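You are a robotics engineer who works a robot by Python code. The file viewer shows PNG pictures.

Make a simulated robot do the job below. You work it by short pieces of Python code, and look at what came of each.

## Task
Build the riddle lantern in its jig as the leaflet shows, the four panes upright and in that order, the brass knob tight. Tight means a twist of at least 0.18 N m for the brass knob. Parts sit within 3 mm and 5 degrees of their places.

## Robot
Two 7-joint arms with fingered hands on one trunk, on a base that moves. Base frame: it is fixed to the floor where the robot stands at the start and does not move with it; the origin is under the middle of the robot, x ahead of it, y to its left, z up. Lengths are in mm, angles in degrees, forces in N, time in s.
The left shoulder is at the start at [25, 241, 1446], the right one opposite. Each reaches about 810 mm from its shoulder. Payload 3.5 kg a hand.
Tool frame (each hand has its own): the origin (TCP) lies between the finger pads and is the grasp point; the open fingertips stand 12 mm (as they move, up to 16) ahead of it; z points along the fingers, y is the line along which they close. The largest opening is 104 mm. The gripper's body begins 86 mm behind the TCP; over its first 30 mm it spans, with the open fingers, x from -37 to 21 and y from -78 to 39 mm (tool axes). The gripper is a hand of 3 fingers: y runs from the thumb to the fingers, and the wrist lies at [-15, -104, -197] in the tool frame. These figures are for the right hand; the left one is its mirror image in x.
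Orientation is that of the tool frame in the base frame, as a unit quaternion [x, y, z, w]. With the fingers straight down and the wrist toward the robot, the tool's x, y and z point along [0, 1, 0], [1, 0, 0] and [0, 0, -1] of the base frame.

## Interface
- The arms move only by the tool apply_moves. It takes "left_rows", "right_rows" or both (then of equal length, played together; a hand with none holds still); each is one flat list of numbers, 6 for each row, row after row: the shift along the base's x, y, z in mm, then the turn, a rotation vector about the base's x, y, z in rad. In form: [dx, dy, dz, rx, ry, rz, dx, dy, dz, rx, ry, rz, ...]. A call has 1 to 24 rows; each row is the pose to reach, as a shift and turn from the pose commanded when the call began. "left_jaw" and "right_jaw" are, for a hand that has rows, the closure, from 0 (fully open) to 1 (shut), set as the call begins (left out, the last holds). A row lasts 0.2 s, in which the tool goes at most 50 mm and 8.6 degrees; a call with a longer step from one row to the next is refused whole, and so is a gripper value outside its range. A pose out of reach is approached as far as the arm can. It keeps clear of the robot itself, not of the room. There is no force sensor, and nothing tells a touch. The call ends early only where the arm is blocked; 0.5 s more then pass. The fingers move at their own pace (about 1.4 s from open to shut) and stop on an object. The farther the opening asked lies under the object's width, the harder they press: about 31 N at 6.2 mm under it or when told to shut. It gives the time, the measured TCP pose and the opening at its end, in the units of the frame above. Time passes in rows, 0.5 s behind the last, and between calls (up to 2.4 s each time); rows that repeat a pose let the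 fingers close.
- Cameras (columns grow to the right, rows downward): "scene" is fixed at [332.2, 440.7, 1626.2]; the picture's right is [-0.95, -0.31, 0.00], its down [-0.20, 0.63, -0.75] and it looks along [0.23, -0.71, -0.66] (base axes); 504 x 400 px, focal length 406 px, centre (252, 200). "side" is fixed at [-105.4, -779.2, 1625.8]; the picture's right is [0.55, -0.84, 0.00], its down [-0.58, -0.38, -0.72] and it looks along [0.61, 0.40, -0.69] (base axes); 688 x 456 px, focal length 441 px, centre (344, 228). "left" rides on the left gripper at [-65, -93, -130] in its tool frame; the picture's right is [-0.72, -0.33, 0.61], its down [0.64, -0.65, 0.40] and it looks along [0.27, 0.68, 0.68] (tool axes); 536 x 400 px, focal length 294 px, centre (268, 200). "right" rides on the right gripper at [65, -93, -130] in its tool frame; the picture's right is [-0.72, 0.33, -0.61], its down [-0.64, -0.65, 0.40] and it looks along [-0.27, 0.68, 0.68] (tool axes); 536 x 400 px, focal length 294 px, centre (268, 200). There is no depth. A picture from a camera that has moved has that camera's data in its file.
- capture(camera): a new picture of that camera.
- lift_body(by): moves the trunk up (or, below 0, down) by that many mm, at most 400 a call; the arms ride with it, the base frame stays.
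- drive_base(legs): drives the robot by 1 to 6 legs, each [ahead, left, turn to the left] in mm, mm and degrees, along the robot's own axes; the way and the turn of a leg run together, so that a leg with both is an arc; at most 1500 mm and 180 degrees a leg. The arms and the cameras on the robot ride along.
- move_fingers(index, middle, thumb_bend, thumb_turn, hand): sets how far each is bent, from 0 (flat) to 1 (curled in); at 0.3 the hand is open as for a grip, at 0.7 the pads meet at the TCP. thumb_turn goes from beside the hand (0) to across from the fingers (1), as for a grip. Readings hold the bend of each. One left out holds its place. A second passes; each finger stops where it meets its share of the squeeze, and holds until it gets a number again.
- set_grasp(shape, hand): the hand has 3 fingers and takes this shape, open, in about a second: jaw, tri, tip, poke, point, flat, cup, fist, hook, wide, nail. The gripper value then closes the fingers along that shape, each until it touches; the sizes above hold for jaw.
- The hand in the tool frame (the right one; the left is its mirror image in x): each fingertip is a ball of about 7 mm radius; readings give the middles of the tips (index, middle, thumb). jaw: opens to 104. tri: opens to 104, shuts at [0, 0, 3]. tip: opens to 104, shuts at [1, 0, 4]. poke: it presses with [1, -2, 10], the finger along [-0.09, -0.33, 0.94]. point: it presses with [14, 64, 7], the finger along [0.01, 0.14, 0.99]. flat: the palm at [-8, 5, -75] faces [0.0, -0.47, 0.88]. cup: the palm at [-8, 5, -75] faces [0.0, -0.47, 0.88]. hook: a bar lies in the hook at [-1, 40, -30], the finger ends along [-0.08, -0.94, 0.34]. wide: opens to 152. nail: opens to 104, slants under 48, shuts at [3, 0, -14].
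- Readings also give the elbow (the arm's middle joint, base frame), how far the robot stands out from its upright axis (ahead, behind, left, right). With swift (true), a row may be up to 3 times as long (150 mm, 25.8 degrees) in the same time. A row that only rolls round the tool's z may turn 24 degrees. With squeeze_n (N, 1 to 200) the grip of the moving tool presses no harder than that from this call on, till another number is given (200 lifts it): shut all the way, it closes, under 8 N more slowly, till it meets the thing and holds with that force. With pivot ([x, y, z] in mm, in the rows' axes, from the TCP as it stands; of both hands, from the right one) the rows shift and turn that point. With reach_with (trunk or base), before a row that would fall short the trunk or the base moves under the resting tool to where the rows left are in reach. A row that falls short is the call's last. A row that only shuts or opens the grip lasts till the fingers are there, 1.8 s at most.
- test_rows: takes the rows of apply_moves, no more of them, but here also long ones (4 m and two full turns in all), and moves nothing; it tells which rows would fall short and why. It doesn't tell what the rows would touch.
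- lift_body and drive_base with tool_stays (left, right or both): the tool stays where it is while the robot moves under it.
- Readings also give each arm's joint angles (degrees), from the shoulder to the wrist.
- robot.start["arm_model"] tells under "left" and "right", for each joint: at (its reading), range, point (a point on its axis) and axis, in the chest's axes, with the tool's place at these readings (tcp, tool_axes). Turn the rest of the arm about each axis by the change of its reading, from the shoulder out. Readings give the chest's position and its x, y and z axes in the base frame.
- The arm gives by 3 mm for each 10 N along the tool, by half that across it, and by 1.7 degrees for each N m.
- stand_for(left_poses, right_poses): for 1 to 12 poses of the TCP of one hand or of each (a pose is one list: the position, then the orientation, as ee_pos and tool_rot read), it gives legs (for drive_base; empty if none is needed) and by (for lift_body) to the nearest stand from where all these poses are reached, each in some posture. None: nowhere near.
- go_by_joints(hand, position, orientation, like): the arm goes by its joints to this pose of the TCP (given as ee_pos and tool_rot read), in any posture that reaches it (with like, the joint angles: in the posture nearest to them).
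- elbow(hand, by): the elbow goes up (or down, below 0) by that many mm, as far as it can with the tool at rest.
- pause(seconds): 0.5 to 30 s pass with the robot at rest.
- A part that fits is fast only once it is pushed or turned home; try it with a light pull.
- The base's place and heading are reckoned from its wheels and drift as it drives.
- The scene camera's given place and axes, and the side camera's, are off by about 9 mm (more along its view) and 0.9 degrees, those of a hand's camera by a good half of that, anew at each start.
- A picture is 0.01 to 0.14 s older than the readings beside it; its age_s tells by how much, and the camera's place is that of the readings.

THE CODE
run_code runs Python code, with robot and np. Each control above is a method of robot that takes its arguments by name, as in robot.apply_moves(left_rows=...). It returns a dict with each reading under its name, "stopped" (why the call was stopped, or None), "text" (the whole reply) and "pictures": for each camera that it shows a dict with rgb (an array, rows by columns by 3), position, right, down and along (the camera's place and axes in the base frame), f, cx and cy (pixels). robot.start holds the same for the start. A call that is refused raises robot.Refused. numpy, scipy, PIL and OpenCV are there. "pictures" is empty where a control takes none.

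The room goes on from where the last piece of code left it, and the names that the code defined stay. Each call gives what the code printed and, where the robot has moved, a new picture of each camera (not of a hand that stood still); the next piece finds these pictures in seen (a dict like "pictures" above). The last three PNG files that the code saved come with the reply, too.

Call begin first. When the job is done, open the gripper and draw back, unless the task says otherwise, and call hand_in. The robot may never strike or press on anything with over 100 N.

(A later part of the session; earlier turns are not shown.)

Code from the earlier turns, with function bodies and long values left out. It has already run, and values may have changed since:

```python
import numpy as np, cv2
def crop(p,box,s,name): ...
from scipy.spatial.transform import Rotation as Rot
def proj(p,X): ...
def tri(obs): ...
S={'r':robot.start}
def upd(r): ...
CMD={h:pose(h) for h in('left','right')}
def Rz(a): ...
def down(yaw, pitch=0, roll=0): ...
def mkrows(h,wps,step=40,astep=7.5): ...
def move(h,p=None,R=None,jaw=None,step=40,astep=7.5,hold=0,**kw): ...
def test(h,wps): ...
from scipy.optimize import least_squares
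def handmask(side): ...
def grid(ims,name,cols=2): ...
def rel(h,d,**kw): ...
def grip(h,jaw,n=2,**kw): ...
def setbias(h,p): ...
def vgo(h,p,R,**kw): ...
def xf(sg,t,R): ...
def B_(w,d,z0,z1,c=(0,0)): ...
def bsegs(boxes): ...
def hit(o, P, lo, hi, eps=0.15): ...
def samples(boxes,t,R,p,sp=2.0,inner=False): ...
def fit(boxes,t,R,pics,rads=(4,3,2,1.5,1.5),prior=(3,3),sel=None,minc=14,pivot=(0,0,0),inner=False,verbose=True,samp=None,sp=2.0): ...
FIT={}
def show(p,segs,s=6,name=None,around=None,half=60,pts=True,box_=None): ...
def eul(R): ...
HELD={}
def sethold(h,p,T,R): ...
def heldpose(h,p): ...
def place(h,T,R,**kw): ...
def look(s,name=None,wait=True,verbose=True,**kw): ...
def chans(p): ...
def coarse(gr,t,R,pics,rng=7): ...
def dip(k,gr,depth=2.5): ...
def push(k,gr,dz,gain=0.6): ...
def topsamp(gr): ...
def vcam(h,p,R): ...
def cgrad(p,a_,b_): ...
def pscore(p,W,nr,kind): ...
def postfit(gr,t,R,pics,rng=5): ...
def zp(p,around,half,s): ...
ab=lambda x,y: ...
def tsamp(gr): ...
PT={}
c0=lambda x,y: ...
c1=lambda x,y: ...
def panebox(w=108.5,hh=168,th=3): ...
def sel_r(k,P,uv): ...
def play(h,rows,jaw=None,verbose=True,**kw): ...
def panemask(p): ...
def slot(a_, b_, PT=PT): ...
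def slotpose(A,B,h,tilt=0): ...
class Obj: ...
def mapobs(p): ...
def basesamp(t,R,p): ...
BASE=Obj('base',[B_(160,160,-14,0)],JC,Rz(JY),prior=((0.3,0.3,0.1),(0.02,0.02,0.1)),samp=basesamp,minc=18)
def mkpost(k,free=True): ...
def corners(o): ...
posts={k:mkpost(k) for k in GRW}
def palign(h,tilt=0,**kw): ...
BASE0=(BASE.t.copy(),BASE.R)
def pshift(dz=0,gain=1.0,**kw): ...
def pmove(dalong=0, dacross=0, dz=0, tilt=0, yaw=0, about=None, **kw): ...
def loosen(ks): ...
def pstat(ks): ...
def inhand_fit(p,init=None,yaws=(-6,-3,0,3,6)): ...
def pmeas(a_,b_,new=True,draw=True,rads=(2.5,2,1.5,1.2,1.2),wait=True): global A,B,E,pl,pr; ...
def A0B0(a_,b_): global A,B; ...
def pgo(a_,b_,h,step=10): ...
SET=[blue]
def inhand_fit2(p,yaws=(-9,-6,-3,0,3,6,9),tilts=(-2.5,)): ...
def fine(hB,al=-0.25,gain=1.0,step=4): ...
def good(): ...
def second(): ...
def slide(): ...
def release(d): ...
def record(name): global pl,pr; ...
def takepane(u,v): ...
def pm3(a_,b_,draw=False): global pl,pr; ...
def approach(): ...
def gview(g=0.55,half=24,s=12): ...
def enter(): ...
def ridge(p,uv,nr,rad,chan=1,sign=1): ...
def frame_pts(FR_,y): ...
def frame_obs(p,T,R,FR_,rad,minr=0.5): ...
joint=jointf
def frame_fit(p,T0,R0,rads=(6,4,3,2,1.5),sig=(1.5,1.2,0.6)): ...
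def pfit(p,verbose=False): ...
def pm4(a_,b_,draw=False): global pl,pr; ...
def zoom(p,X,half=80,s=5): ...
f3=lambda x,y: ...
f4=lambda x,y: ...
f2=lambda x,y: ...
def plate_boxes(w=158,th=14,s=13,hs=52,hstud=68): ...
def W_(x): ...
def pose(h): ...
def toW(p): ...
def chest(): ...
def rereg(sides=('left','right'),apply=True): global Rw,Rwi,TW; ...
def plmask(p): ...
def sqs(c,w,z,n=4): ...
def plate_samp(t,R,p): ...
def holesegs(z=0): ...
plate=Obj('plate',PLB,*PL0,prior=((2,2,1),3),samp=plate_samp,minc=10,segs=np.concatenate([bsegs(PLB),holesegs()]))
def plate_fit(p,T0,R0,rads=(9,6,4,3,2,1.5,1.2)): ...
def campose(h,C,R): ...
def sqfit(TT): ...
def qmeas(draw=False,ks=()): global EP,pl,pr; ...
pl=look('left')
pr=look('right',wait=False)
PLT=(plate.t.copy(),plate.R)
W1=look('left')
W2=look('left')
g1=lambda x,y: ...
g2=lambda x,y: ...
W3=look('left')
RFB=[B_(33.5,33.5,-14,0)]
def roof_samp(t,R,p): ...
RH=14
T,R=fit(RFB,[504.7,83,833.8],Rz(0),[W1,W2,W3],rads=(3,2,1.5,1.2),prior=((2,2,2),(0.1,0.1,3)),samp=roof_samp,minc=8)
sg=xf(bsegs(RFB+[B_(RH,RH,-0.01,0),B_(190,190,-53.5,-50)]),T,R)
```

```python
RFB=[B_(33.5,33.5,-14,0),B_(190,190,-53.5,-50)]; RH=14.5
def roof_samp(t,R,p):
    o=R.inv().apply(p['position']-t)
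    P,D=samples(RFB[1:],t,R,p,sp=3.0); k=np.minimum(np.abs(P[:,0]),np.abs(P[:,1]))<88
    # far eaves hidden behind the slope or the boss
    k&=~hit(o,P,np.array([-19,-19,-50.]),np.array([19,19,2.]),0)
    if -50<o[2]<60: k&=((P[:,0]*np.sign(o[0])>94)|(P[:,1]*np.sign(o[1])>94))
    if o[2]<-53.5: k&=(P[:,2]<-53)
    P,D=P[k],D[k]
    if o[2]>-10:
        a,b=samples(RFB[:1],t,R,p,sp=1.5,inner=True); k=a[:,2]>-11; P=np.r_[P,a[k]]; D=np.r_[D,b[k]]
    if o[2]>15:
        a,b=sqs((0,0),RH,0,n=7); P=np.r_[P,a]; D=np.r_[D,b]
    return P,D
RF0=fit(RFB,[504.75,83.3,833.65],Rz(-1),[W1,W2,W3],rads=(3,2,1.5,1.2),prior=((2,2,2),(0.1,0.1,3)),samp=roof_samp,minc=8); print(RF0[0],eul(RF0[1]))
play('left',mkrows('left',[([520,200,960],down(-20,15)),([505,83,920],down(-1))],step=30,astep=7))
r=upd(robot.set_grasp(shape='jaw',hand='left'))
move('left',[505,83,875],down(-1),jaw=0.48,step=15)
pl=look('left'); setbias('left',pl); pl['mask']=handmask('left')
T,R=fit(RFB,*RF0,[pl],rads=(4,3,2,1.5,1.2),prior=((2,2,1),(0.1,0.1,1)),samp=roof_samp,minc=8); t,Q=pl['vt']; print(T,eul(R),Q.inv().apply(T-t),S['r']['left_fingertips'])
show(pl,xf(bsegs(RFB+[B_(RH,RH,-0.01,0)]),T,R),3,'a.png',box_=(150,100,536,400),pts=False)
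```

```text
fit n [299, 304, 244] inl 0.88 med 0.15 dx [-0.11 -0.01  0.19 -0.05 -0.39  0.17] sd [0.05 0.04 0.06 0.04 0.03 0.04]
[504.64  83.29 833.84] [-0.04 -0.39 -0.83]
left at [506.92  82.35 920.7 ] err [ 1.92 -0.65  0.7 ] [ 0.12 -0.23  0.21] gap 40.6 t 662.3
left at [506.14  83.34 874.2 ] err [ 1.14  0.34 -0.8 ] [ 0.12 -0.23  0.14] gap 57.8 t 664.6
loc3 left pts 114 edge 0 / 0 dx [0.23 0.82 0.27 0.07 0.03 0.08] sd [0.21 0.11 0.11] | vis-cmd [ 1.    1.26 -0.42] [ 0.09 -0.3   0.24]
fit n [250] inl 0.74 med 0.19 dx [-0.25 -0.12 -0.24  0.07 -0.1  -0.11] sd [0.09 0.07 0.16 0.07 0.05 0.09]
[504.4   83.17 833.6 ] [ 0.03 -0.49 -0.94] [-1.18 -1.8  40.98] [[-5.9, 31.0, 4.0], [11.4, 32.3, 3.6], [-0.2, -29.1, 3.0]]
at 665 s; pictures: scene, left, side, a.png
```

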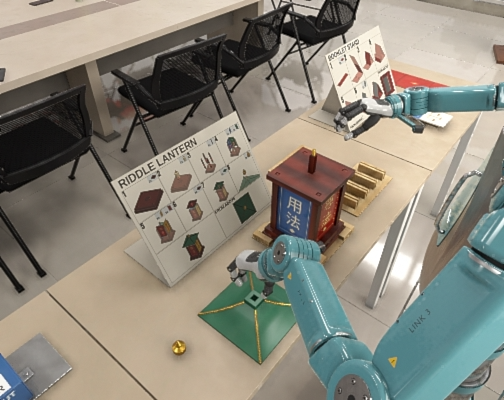

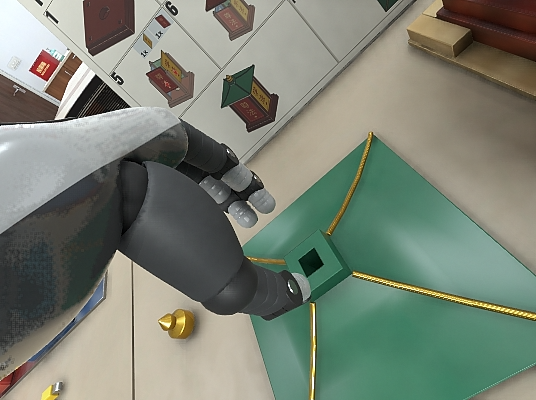

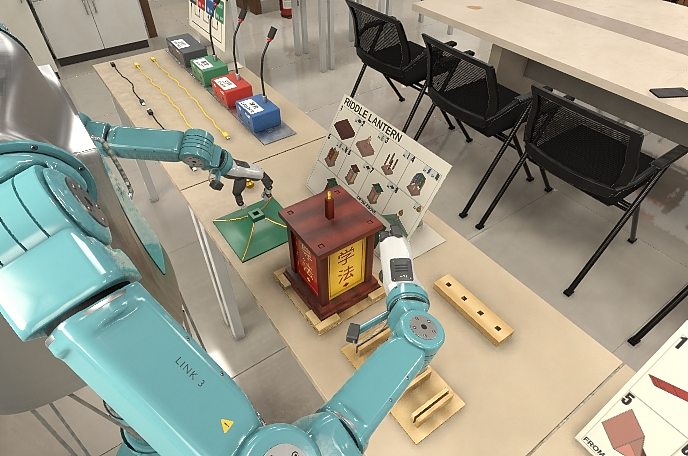

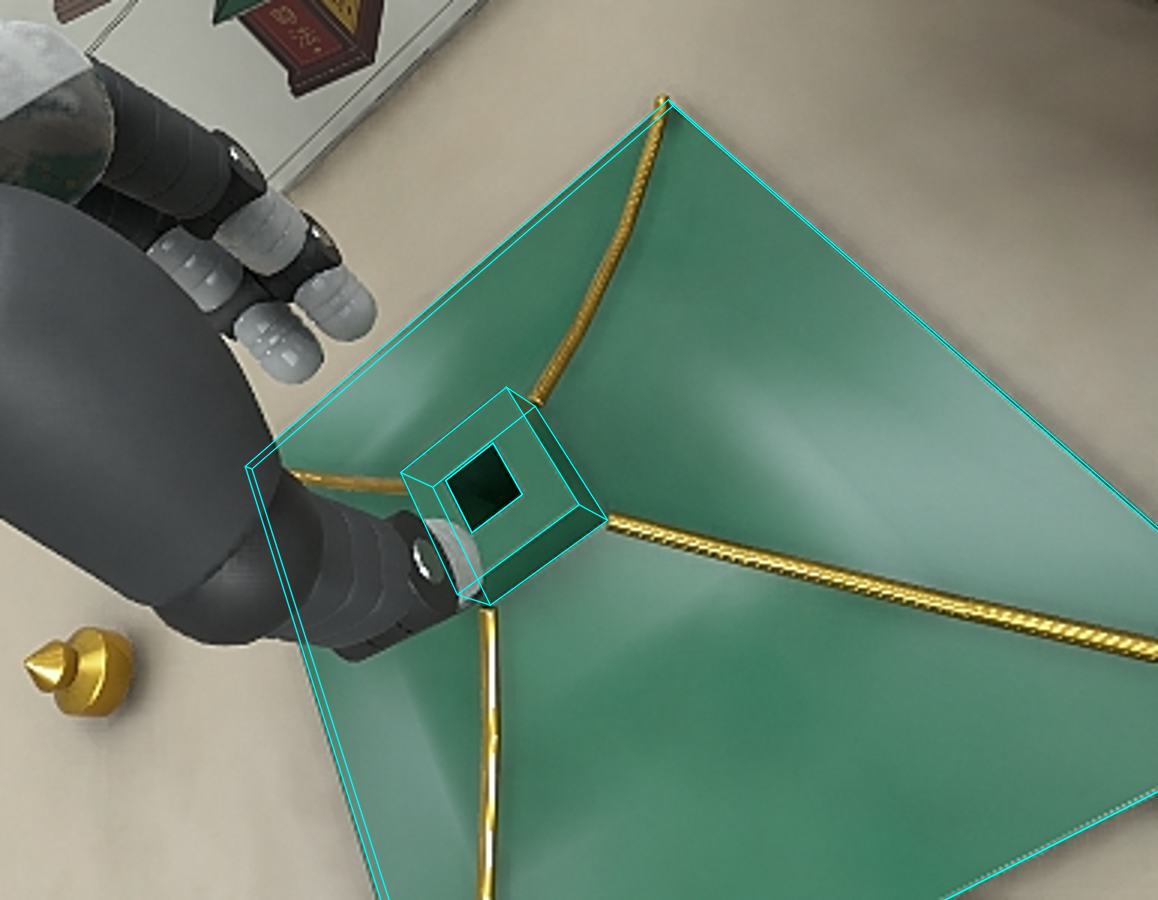

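```python
W4=pl; views=[W1,W2,W3,W4]
par=np.array([190,-50,-53.5,33.5,14.5]); T,R=RF0[0],Rz(-0.9)
for it in range(4):
    RFB[:]=[B_(par[3],par[3],-14,0),B_(par[0],par[0],par[2],par[1])]; RH=par[4]
    fit(RFB,T,R,views,rads=(2.0 if it<2 else 1.3,),prior=(0.01,0.001),samp=roof_samp,minc=8,verbose=False); obs=FIT['obs']; p0=par.copy()
    def warp(P,q):
        Q=P.copy(); a=np.abs(P[:,:2]).max(1); e=a>50; b=(a<50)&(a>12); h=a<12
        Q[e,:2]*=q[0]/p0[0]; Q[e&(np.abs(P[:,2]-p0[1])<0.01),2]=q[1]; Q[e&(np.abs(P[:,2]-p0[2])<0.01),2]=q[2]; Q[b,:2]*=q[3]/p0[3]; Q[h,:2]*=q[4]/p0[4]; return Q
    def f(x): return np.r_[np.concatenate([((proj(p,x[:3]+x[9+3*i:12+3*i]+Rz(x[3]).apply(warp(P,x[4:9])))-u)*n).sum(1) for i,(p,P,u,n) in enumerate(obs)]),x[9:]*1.5,(x[2]+x[6]-780.3)*2]
    x=least_squares(f,np.r_[T,eul(R)[2],par,np.zeros(12)],loss='soft_l1',f_scale=0.25).x; T,R,par=x[:3],Rz(x[3]),x[4:9]; print(x[:9],np.median(np.abs(f(x))))
RFB[:]=[B_(par[3],par[3],-14,0),B_(par[0],par[0],par[2],par[1])]; RH=par[4]; RF0=(T,R)
for p in views:
    T_,R_=fit(RFB,*RF0,[p],rads=(2,1.5,1.2),prior=(2,2),samp=roof_samp,minc=8,verbose=False); print(T_,eul(R_))
```

```text
[504.76  83.35 833.67  -0.9  189.89 -48.8  -53.5   33.66  14.76] 0.11168401511179962
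[504.78  83.36 833.68  -0.9  189.85 -48.77 -53.52  33.67  14.76] 0.11128328006140692
[504.75  83.37 833.71  -0.91 189.83 -48.78 -53.54  33.7   14.76] 0.10848206854843319
[504.74  83.37 833.72  -0.91 189.82 -48.78 -53.55  33.7   14.76] 0.10907030969129339
[504.48  83.32 833.82] [ 0.13 -0.15 -0.89]
[504.69  83.18 833.96] [ 0.19  0.02 -0.79]
[504.91  83.56 833.62] [-0.06  0.05 -0.98]
[504.57  83.35 833.34] [ 0.2  -0.17 -1.11]
at 665 s; pictures: none, as the robot has not moved
```

```python
vgo('left',[504.0,82.3,845],down(-0.9),step=12)
vgo('left',[504.0,82.3,830.0],down(-0.9),step=5)
grip('left',0.6,n=2); grip('left',1.0,n=6,squeeze_n=30)
rel('left',[0,0,15],step=3)
def rfmask(p):
    m=np.full((400,536),255,np.uint8)
    cv2.fillPoly(m,[np.array([(0,115),(70,112),(170,98),(195,120),(262,170),(282,200),(272,222),(240,232),(250,250),(300,258),(312,280),(300,302),(262,316),(210,312),(125,262),(90,320),(0,390)],np.int32)],0); p['mask']=m
roof=Obj('roof',RFB,*RF0,prior=((2,2,1),3),samp=roof_samp,minc=8,segs=bsegs(RFB+[B_(RH,RH,-0.01,0)]))
def roof_fit(p,T0,R0,rads=(9,6,4,3,2,1.5,1.2)):
    rfmask(p); best=None
    for rx,ry in((0,0),(3,0),(-3,0),(0,3),(0,-3)):
        T,R=fit(RFB,T0,Rot.from_euler('xy',[rx,ry],degrees=True)*R0,[p],rads=rads,prior=((1.5,1.5,1),4),pivot=(0,0,-7),samp=roof_samp,minc=8,verbose=False)
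        q,P,u,nr=FIT['obs'][0]; sc=(np.abs(((proj(p,T+R.apply(P))-u)*nr).sum(1))<0.4).sum()
        if best is None or sc>best[0]: best=(sc,T,R,len(P))
        if sc>0.85*len(P) and sc>130: break
    return best[1],best[2],(int(best[0]),best[3])
pl=look('left'); t,Q=pl['vt']; roof.t,roof.R,sc=roof_fit(pl,t+Q.apply([1,0.7,-3.7]),Rz(-0.9)); print(roof.t,eul(roof.R),sc); sethold('left',pl,roof.t,roof.R); print(HELD['left'][0])
show(pl,roof.world(),3,'a.png',box_=(150,50,536,400),pts=False)
```

```text
left at [504.7  79.4 844.6] err [ 1.7  -1.64 -0.82] [-0.19 -0.1   0.45] gap 53.0 t 666.8
left at [504.72  80.8  830.4 ] err [ 1.72 -0.24 -0.02] [-0.19 -0.1   0.29] gap 53.0 t 667.7
left at [504.34  80.98 830.5 ] err [ 1.34 -0.07  0.08] [-0.19 -0.1   0.45] gap 41.7 t 668.8
tips [[-6.0, 27.6, 3.6], [10.8, 27.6, 3.8], [0.3, -27.9, 2.8]] [0.55, 0.54, 0.54, 1.0]
left at [504.37  80.88 830.3 ] err [ 1.37 -0.16 -0.12] [-0.19 -0.1   0.29] gap 27.3 t 670.7
tips [[-5.6, 22.9, 2.4], [10.9, 21.4, 2.6], [-0.1, -19.7, 2.8]] [0.59, 0.59, 0.59, 1.0]
left at [504.89  80.33 845.4 ] err [ 1.9  -0.71 -0.02] [-0.19 -0.1   0.45] gap 27.5 t 672.0
loc3 left pts 109 edge 0 / 0 dx [-0.31  0.68 -0.2   0.04 -0.05  0.04] sd [0.23 0.12 0.11] | vis-cmd [ 1.81  0.47 -0.63] [-0.08 -0.14  0.43]
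[506.01  82.85 848.09] [ 1.05 -0.16 -0.1 ] (149, 174)
[ 1.35  1.18 -3.32]
at 673 s; pictures: scene, left, side, a.png
```

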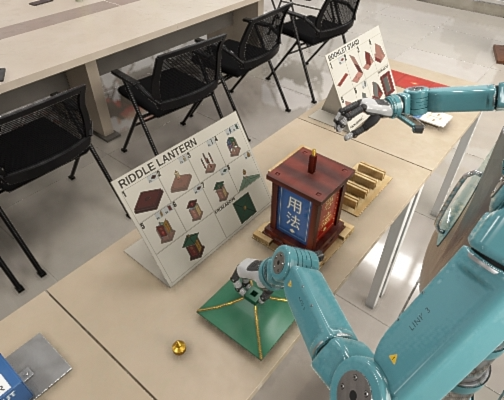

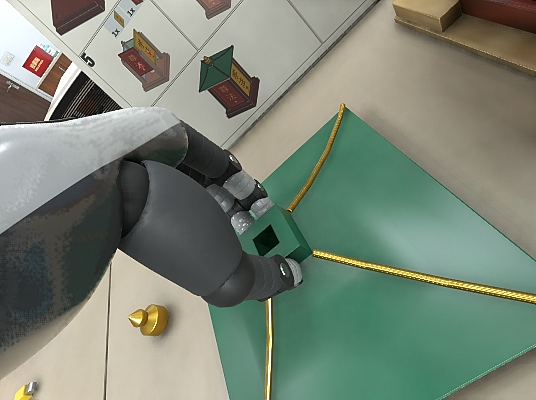

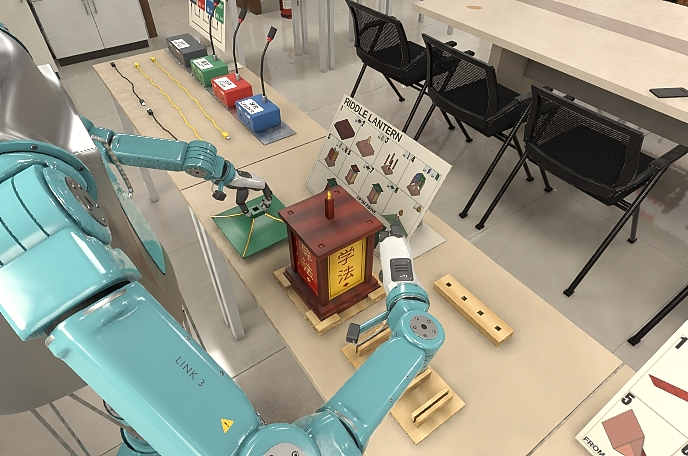

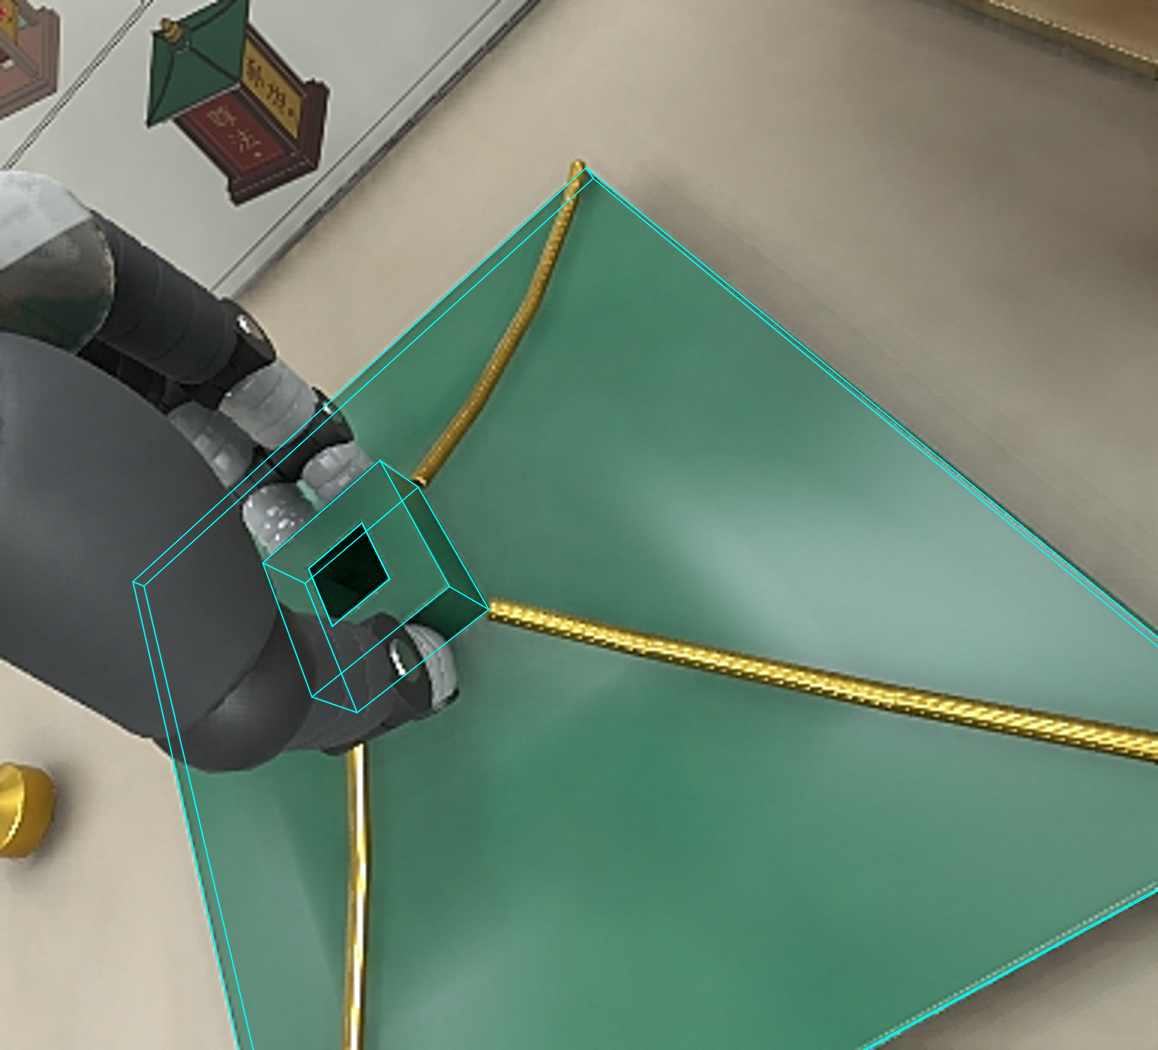

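```python
plate.t,plate.R=PLT; plate.prior=((0.5,0.5,0.3),(0.1,0.1,0.3))
STB=[B_(13,13,0,51.5)]
def plate_samp2(t,R,p):
    P,D=plate_samp(t,R,p); a,b=samples(STB,t,R,p,sp=1.5); k=(a[:,2]>3)&(a[:,2]<50); return np.r_[P,a[k]],np.r_[D,b[k]]
plate.samp=plate_samp2
def rmeas(draw=False):
    global pl,pr,ER
    pl=look('left',verbose=False); pr=look('right',wait=False,verbose=False); pr['mask']=handmask('right')
    roof.t,roof.R,sc=roof_fit(pl,*heldpose('left',pl),rads=(6,4,3,2,1.5,1.2))
    loosen([])
    for k in posts: posts[k].t,posts[k].R=PT[k]
    BASE.t,BASE.R=BASE0; plate.t,plate.R=PLT
    joint([BASE,roof,plate]+list(posts.values())+SET,[pl,pr],rads=(2.5,2,1.5,1.2,1.2),verbose=draw)
    ER=roof.t+roof.R.apply([0,0,-53.5])-(plate.t+plate.R.apply([0,0,51.5]))
    print(sc,'hole-stemtop',ER,'ang',eul(roof.R)-[0,0,eul(plate.R)[2]],'| plate',plate.t-PLT[0],'| vis-cmd',pl['vt'][0]-CMD['left'][0])
    sethold('left',pl,roof.t,roof.R)
    if draw:
        sg=np.concatenate([plate.world(),roof.world()])
        show(pr,sg,4.5,'a.png',box_=(0,0,290,280),pts=False); show(pl,sg,3,'b.png',box_=(150,50,536,400),pts=False)
RY=eul(PLT[1])[2]
test('left',[([570,70,1000],down(-1)),([570,40,1150],down(-1)),([551,-203,1150],down(-1)),([551,-203,1054],down(-1))])
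place('left',[570,70,1000],Rz(RY),step=20,astep=0.5)
place('left',[570,40,1150],Rz(RY),step=20)
place('left',np.r_[PLT[0][:2],1145],Rz(RY),step=20)
rmeas(True)
```

```text
every row is in reach
left fingertips at the last pose, as now bent (base frame): [[468.0, -393.0, 1051.0], [474.0, -377.0, 1050.0], [429.0, -373.0, 1051.0]]
left at [569.12  68.03 997.6 ] err [ 2.17 -0.12  0.25] [ 0.19 -0.22  0.44] gap 26.5 t 674.7
left at [ 567.69   38.44 1146.4 ] err [ 0.74  0.29 -0.95] [ 0.28 -0.29  0.44] gap 26.6 t 676.7
left at [ 548.49 -204.95 1142.7 ] err [-0.29 -0.66  0.35] [ 0.37 -0.36  0.44] gap 26.6 t 679.9
roof/l:175(0.11) base/r:7(0.09) roof/r:102(0.14) plate/r:339(0.19) BR/r:221(0.18) FR/r:51(0.17) FL/r:10(0.05) yellow/r:19(0.06)
(165, 174) hole-stemtop [-1.45 -1.66 37.2 ] ang [-0.24  0.06  0.77] | plate [0.02 0.31 0.12] | vis-cmd [0.96 0.12 0.23]
at 680 s; pictures: scene, left, side, a.png, b.png
```

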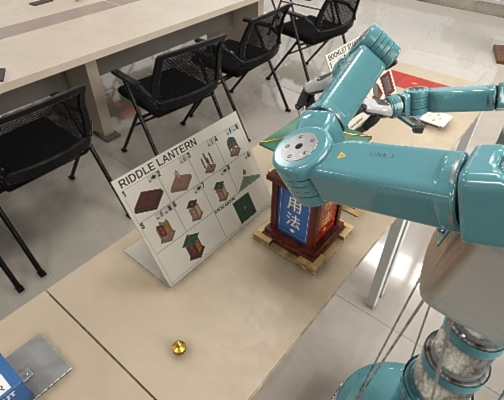

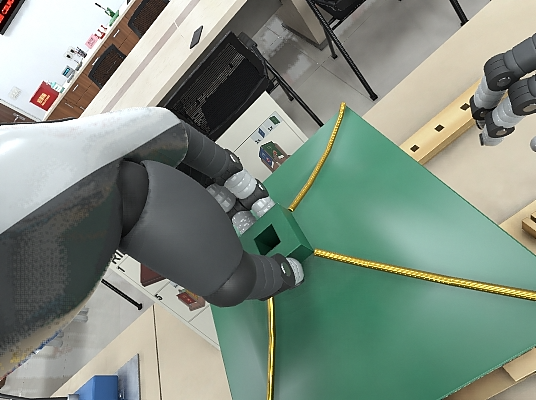

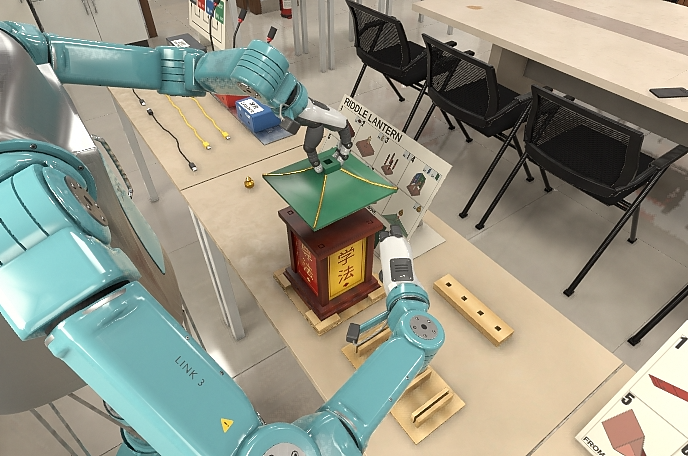

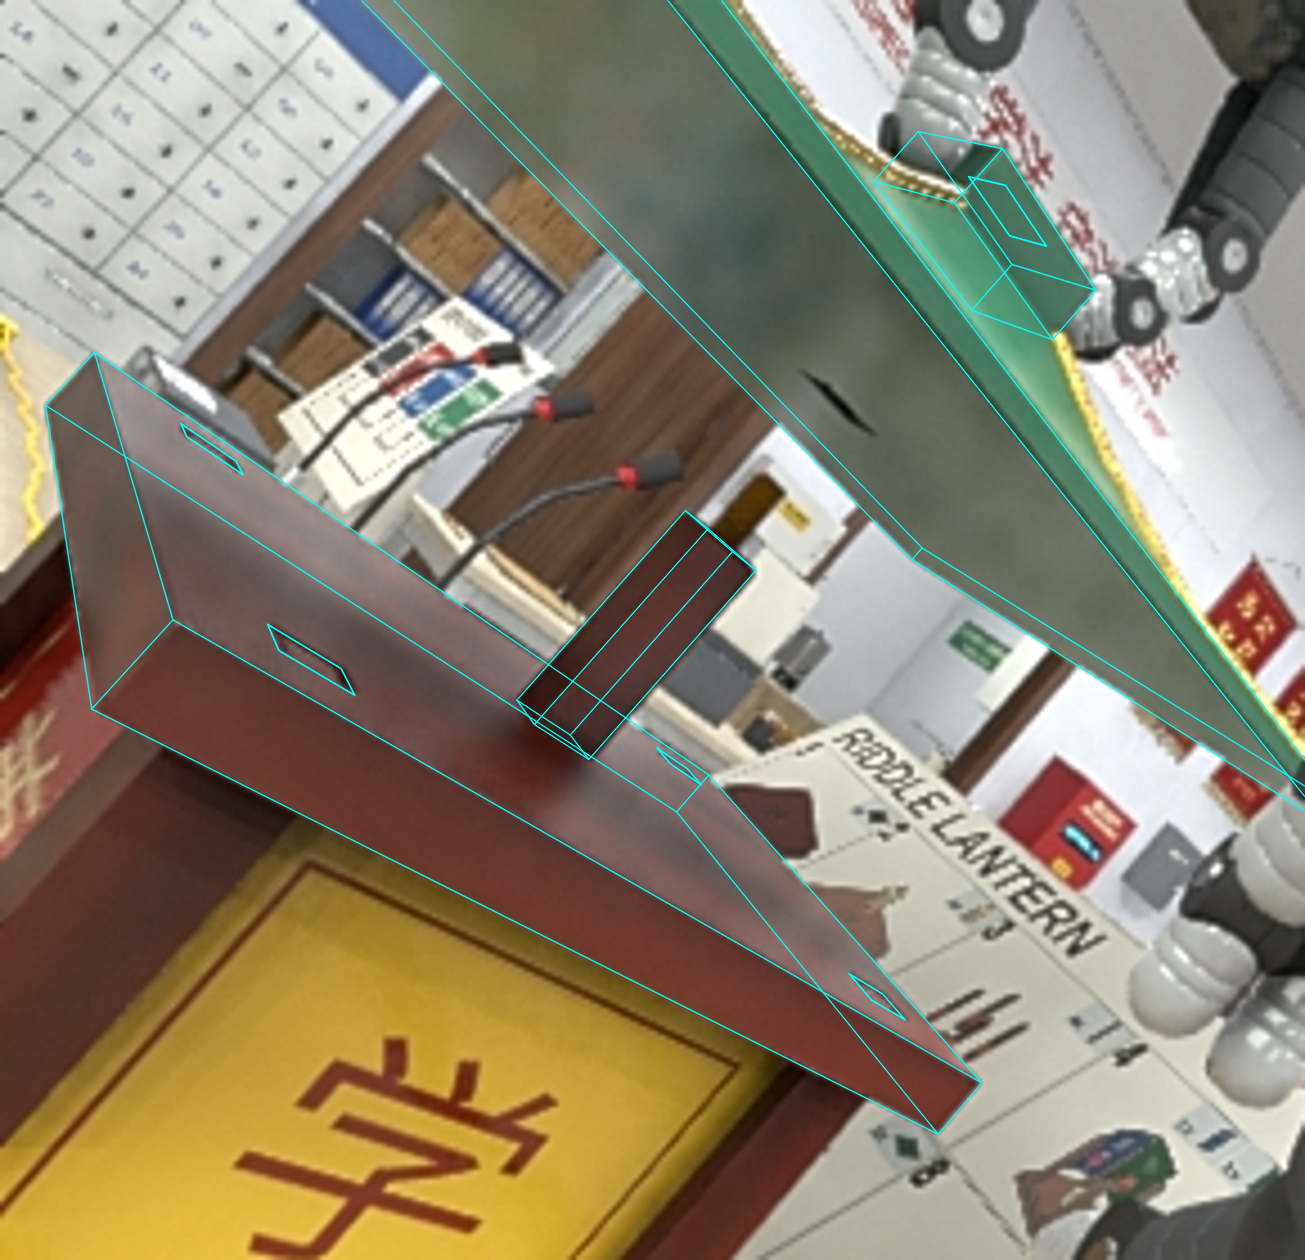

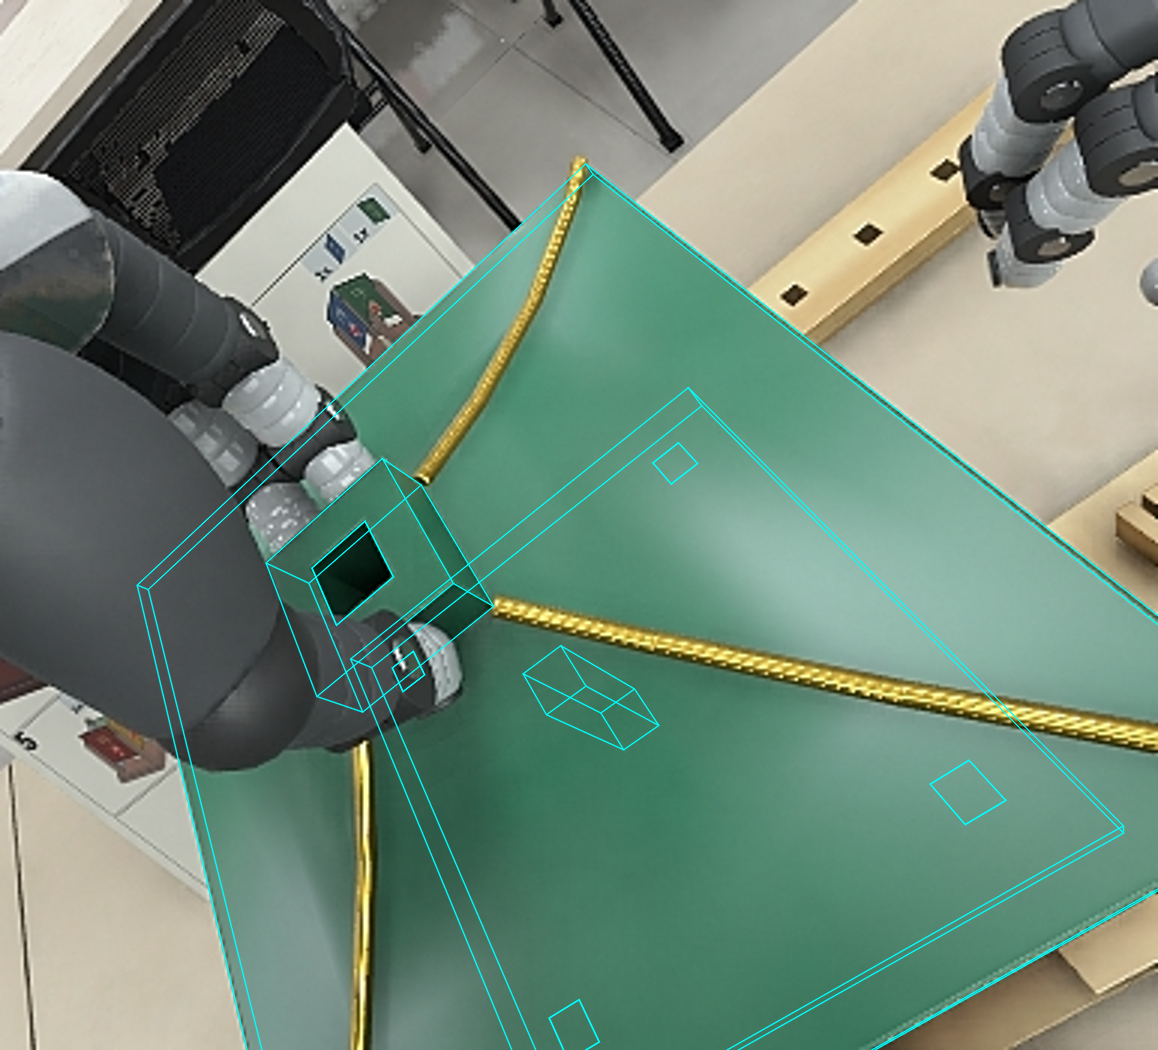

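```python
def rgo(h,**kw): place('left',plate.t+plate.R.apply([0,0,51.5])+[0,0,h+53.5],Rz(eul(plate.R)[2]),**kw)
rgo(21,step=5,astep=1); rmeas()
assert np.abs(ER[:2]).max()<2
rgo(3.5,step=4,astep=1); rmeas()
for it in range(5):
    if np.abs(ER[:2]).max()<0.45: break
    rgo(3,step=3,astep=1); rmeas()
show(pr,np.concatenate([plate.world(),roof.world()]),4.5,'a.png',box_=(0,0,290,280),pts=False)
```

```text
left at [ 552.52 -203.15 1126.8 ] err [ 2.35 -0.32  0.65] [0.08 0.02 0.23] gap 26.6 t 681.5
(160, 175) hole-stemtop [ 0.56 -0.3  20.67] ang [-0.14  0.22 -0.51] | plate [0.06 0.3  0.11] | vis-cmd [ 1.57 -0.4  -0.07]
left at [ 551.43 -202.49 1108.8 ] err [ 2.01  0.17 -0.17] [-0.13  0.16  0.29] gap 26.2 t 683.4
(167, 173) hole-stemtop [0.26 2.24 2.91] ang [-0.12  0.47 -1.69] | plate [0.01 0.36 0.15] | vis-cmd [ 2.01  1.37 -0.57]
left at [ 551.76 -205.45 1108.8 ] err [ 2.98 -0.44 -0.25] [0.17 0.21 0.42] gap 26.2 t 684.7
(167, 173) hole-stemtop [ 0.61 -1.04  3.52] ang [ 0.24  0.05 -0.03] | plate [0.03 0.38 0.12] | vis-cmd [ 2.75  0.14 -0.14]
left at [ 550.86 -203.87 1108.7 ] err [ 2.73 -0.11  0.16] [ 0.05 -0.05  0.16] gap 26.2 t 685.7
(162, 175) hole-stemtop [-0.19 -0.65  2.48] ang [-0.26 -0.31  0.54] | plate [0.04 0.4  0.08] | vis-cmd [ 2.36  0.25 -0.71]
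left at [ 551.02 -203.7  1108.8 ] err [ 2.43 -0.38 -0.26] [0.21 0.04 0.29] gap 26.2 t 686.7
(163, 174) hole-stemtop [-0.07 -0.19  2.85] ang [0.1  0.   0.07] | plate [0.04 0.37 0.04] | vis-cmd [ 2.26 -0.07 -0.87]
at 687 s; pictures: scene, left, side, a.png
```

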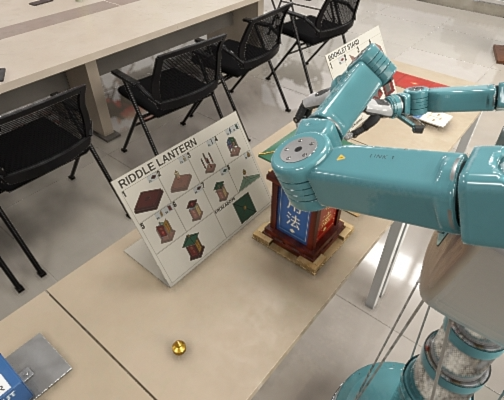

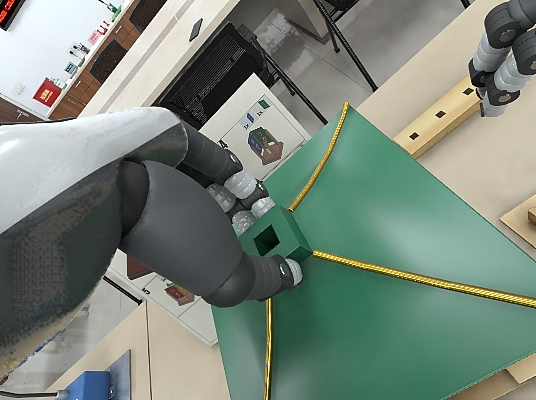

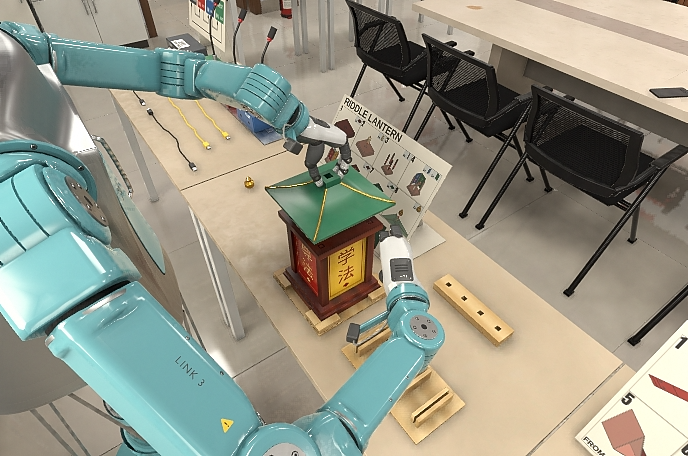

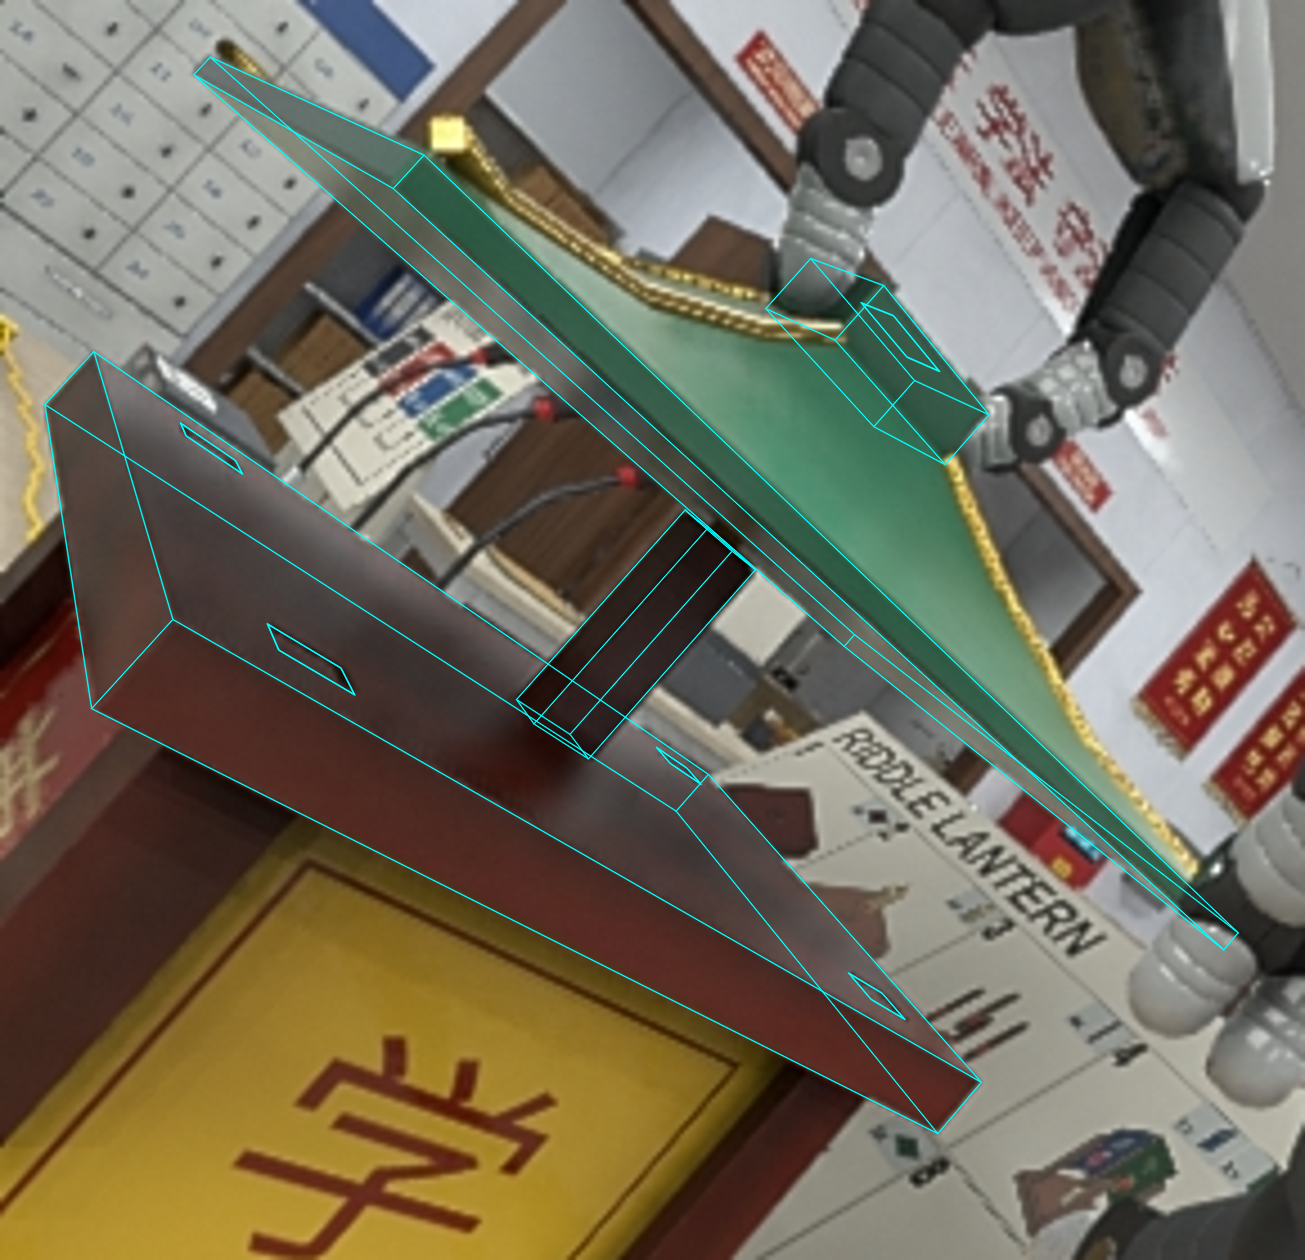

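```python
rel('left',[0,0,-6],step=1.5); rmeas()
if ER[2]<-2:
    rgo(-25,step=4,astep=0.5); rmeas()
    if ER[2]<-23:
        rgo(-48,step=4,astep=0.5); rmeas(True)
```

```text
left at [ 550.37 -203.09 1102.  ] err [ 1.78  0.24 -1.06] [0.21 0.04 0.29] gap 26.2 t 688.3
(167, 174) hole-stemtop [-0.47  0.39 -3.31] ang [-0.05 -0.1   0.12] | plate [-0.04  0.38  0.1 ] | vis-cmd [ 1.71  0.66 -0.98]
left at [ 551.62 -203.91 1083.  ] err [ 2.48 -0.15  1.63] [ 0.17 -0.06  0.41] gap 26.2 t 690.3
(168, 175) hole-stemtop [  0.06  -0.09 -23.48] ang [0.09 0.04 0.07] | plate [0.11 0.31 0.17] | vis-cmd [1.94 0.37 0.64]
left at [ 550.95 -204.69 1056.6 ] err [ 1.9  -1.1  -0.25] [ 0.26 -0.02  0.48] gap 26.2 t 692.5
roof/l:174(0.08) base/r:7(0.09) roof/r:101(0.04) plate/r:81(0.12) BR/r:221(0.14) FR/r:51(0.19) FL/r:4(0.05) yellow/r:19(0.09)
(165, 175) hole-stemtop [  0.23  -0.37 -50.03] ang [0.1  0.01 0.11] | plate [-0.31  0.2   0.03] | vis-cmd [ 1.8  -0.12 -1.51]
at 693 s; pictures: scene, left, side, a.png, b.png
```

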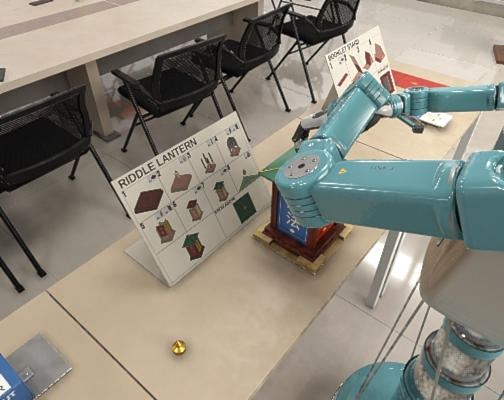

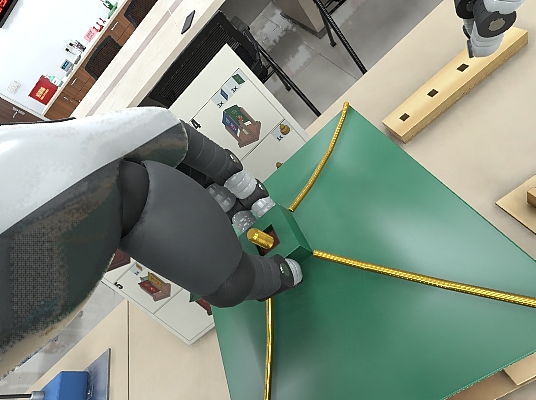

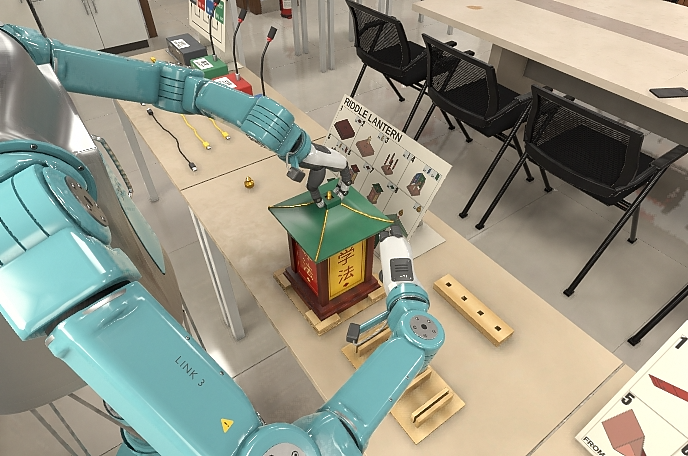

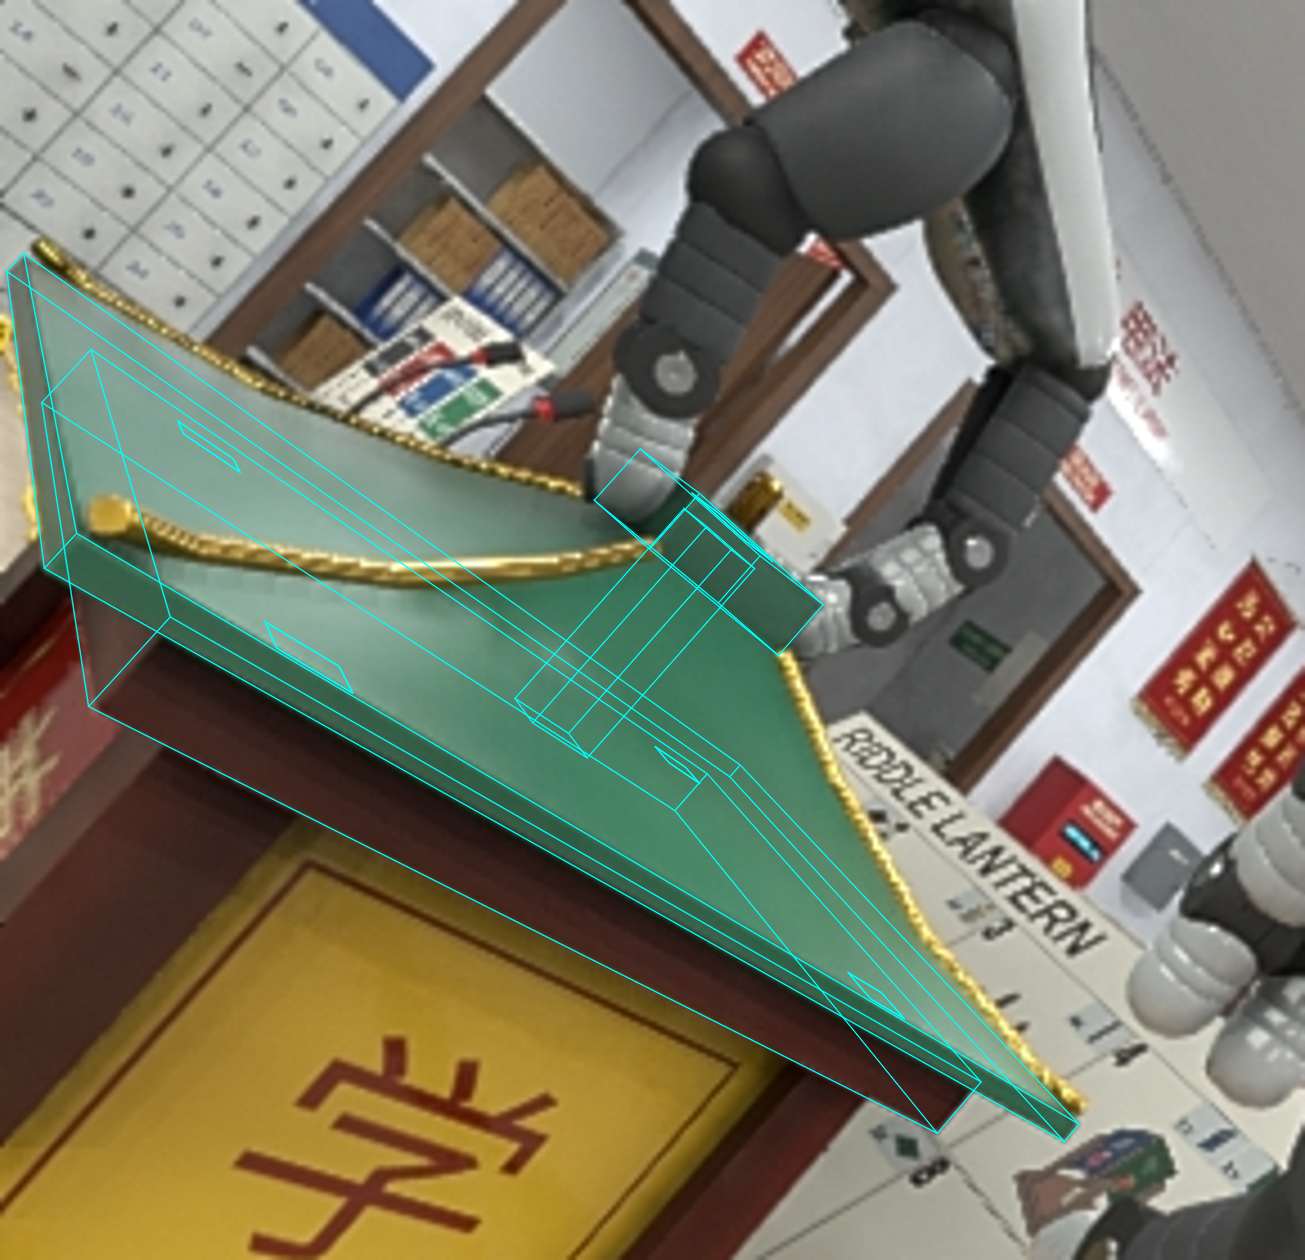

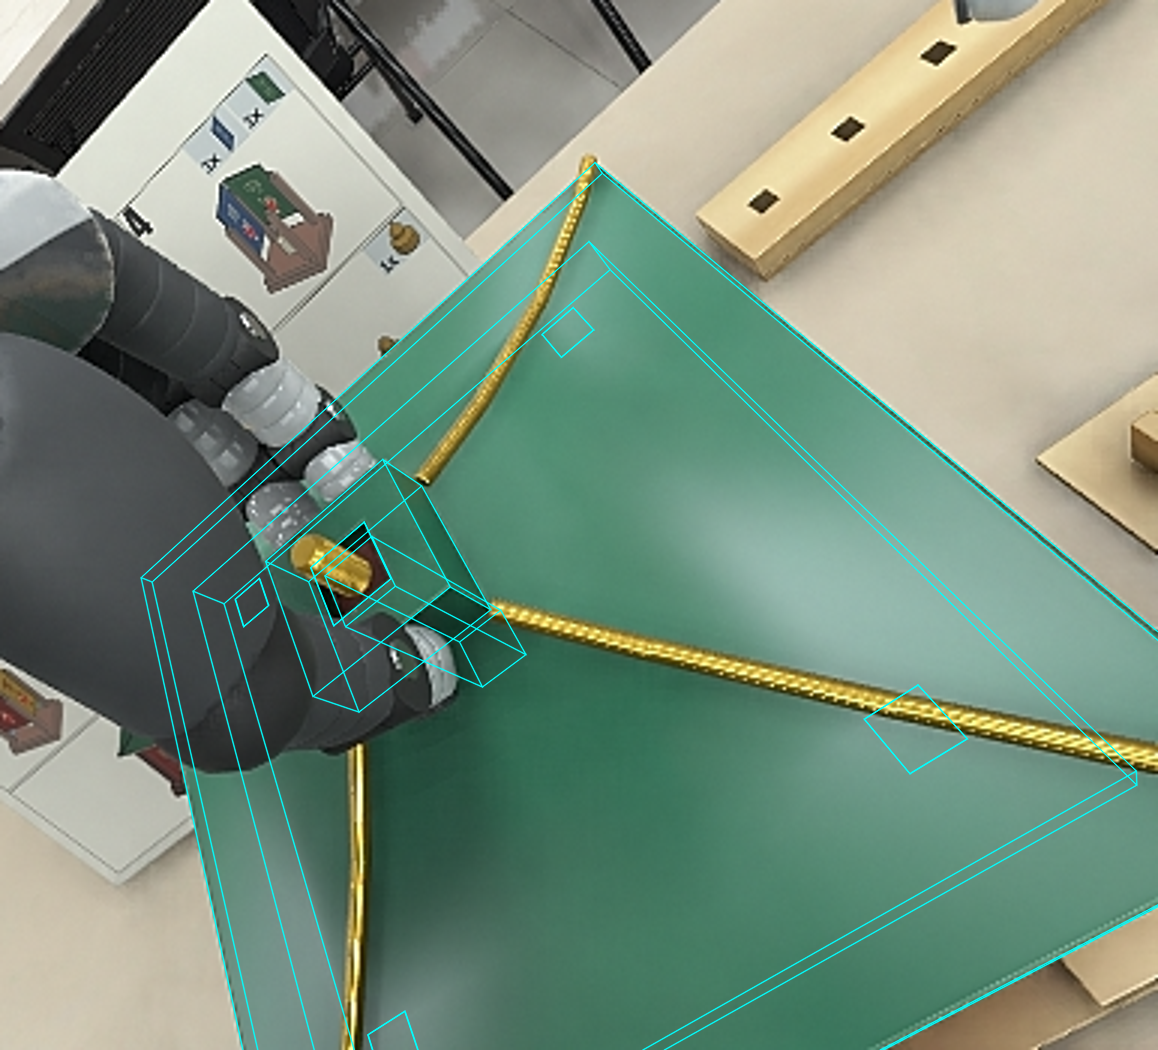

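```python
rel('left',[0,0,-3],step=1); rmeas()
grip('left',0.58,n=2); grip('left',0.48,n=2)
rel('left',[0,0,12],step=6); rel('left',[0,0,40],step=15)
pl=look('left'); pr=look('right',wait=False); pl['mask']=handmask('left'); pr['mask']=handmask('right')
plate.t,plate.R=PLT
joint([BASE,roof,plate]+list(posts.values())+SET,[pl,pr]); print(roof.t,eul(roof.R),plate.t,eul(plate.R))
RFT=(roof.t.copy(),roof.R); PLT=(plate.t.copy(),plate.R); U1,U2=pl,pr
grid([zoom(p,roof.t+[0,0,5],30,10) for p in(pl,pr)],'a.png',2)
```

```text
left at [ 551.19 -204.17 1054.6 ] err [ 2.14 -0.59  0.75] [ 0.28 -0.18  0.48] gap 26.7 t 693.8
(164, 173) hole-stemtop [  0.1   -0.23 -51.14] ang [ 0.1   0.02 -0.07] | plate [0.14 0.16 0.07] | vis-cmd [ 2.15 -0.01  0.16]
left at [ 551.57 -204.35 1053.3 ] err [ 2.52 -0.77 -0.55] [ 0.26 -0.02  0.48] gap 44.6 t 695.7
tips [[-5.2, 28.9, 3.7], [10.6, 28.3, 3.4], [0.4, -30.6, 2.7]] [0.53, 0.53, 0.53, 1.0]
left at [ 551.7  -204.41 1053.5 ] err [ 2.65 -0.83 -0.35] [ 0.26 -0.02  0.48] gap 53.5 t 696.5
tips [[-6.3, 33.7, 4.2], [10.9, 34.2, 3.7], [-0.7, -34.9, 3.6]] [0.49, 0.49, 0.5, 1.0]
left at [ 551.9  -203.49 1066.  ] err [2.85 0.09 0.15] [ 0.28 -0.18  0.48] gap 53.5 t 697.3
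left at [ 551.42 -202.17 1106.6 ] err [2.37 1.41 0.75] [ 0.26 -0.02  0.48] gap 53.5 t 698.4
loc3 left pts 157 edge 2 / 5 dx [-0.11 -0.05 -0.58 -0.04  0.05  0.07] sd [0.22 0.18 0.21] | vis-cmd [ 1.77  1.34 -0.24] [ 0.26 -0.1   0.48]
loc3 right pts 58 edge 13 / 19 dx [ 0.52 -0.14  0.26 -0.08 -0.07  0.05] sd [0.23 0.28 0.35] | vis-cmd [-0.37  0.65  1.02] [-0.06 -0.19 -0.09]
roof/l:253(0.10) base/r:7(0.05) roof/r:158(0.08) plate/r:82(0.14) BR/r:221(0.15) FR/r:51(0.16) FL/r:2(0.08) yellow/r:19(0.07)
[ 551.99 -202.58 1057.8 ] [ 0.12 -0.02 -1.11] [ 551.49 -202.16 1003.88] [ 0.16 -0.05 -1.19]
(279, 230, 339, 290)
(135, 84, 195, 144)
at 699 s; pictures: scene, left, side, a.png
```

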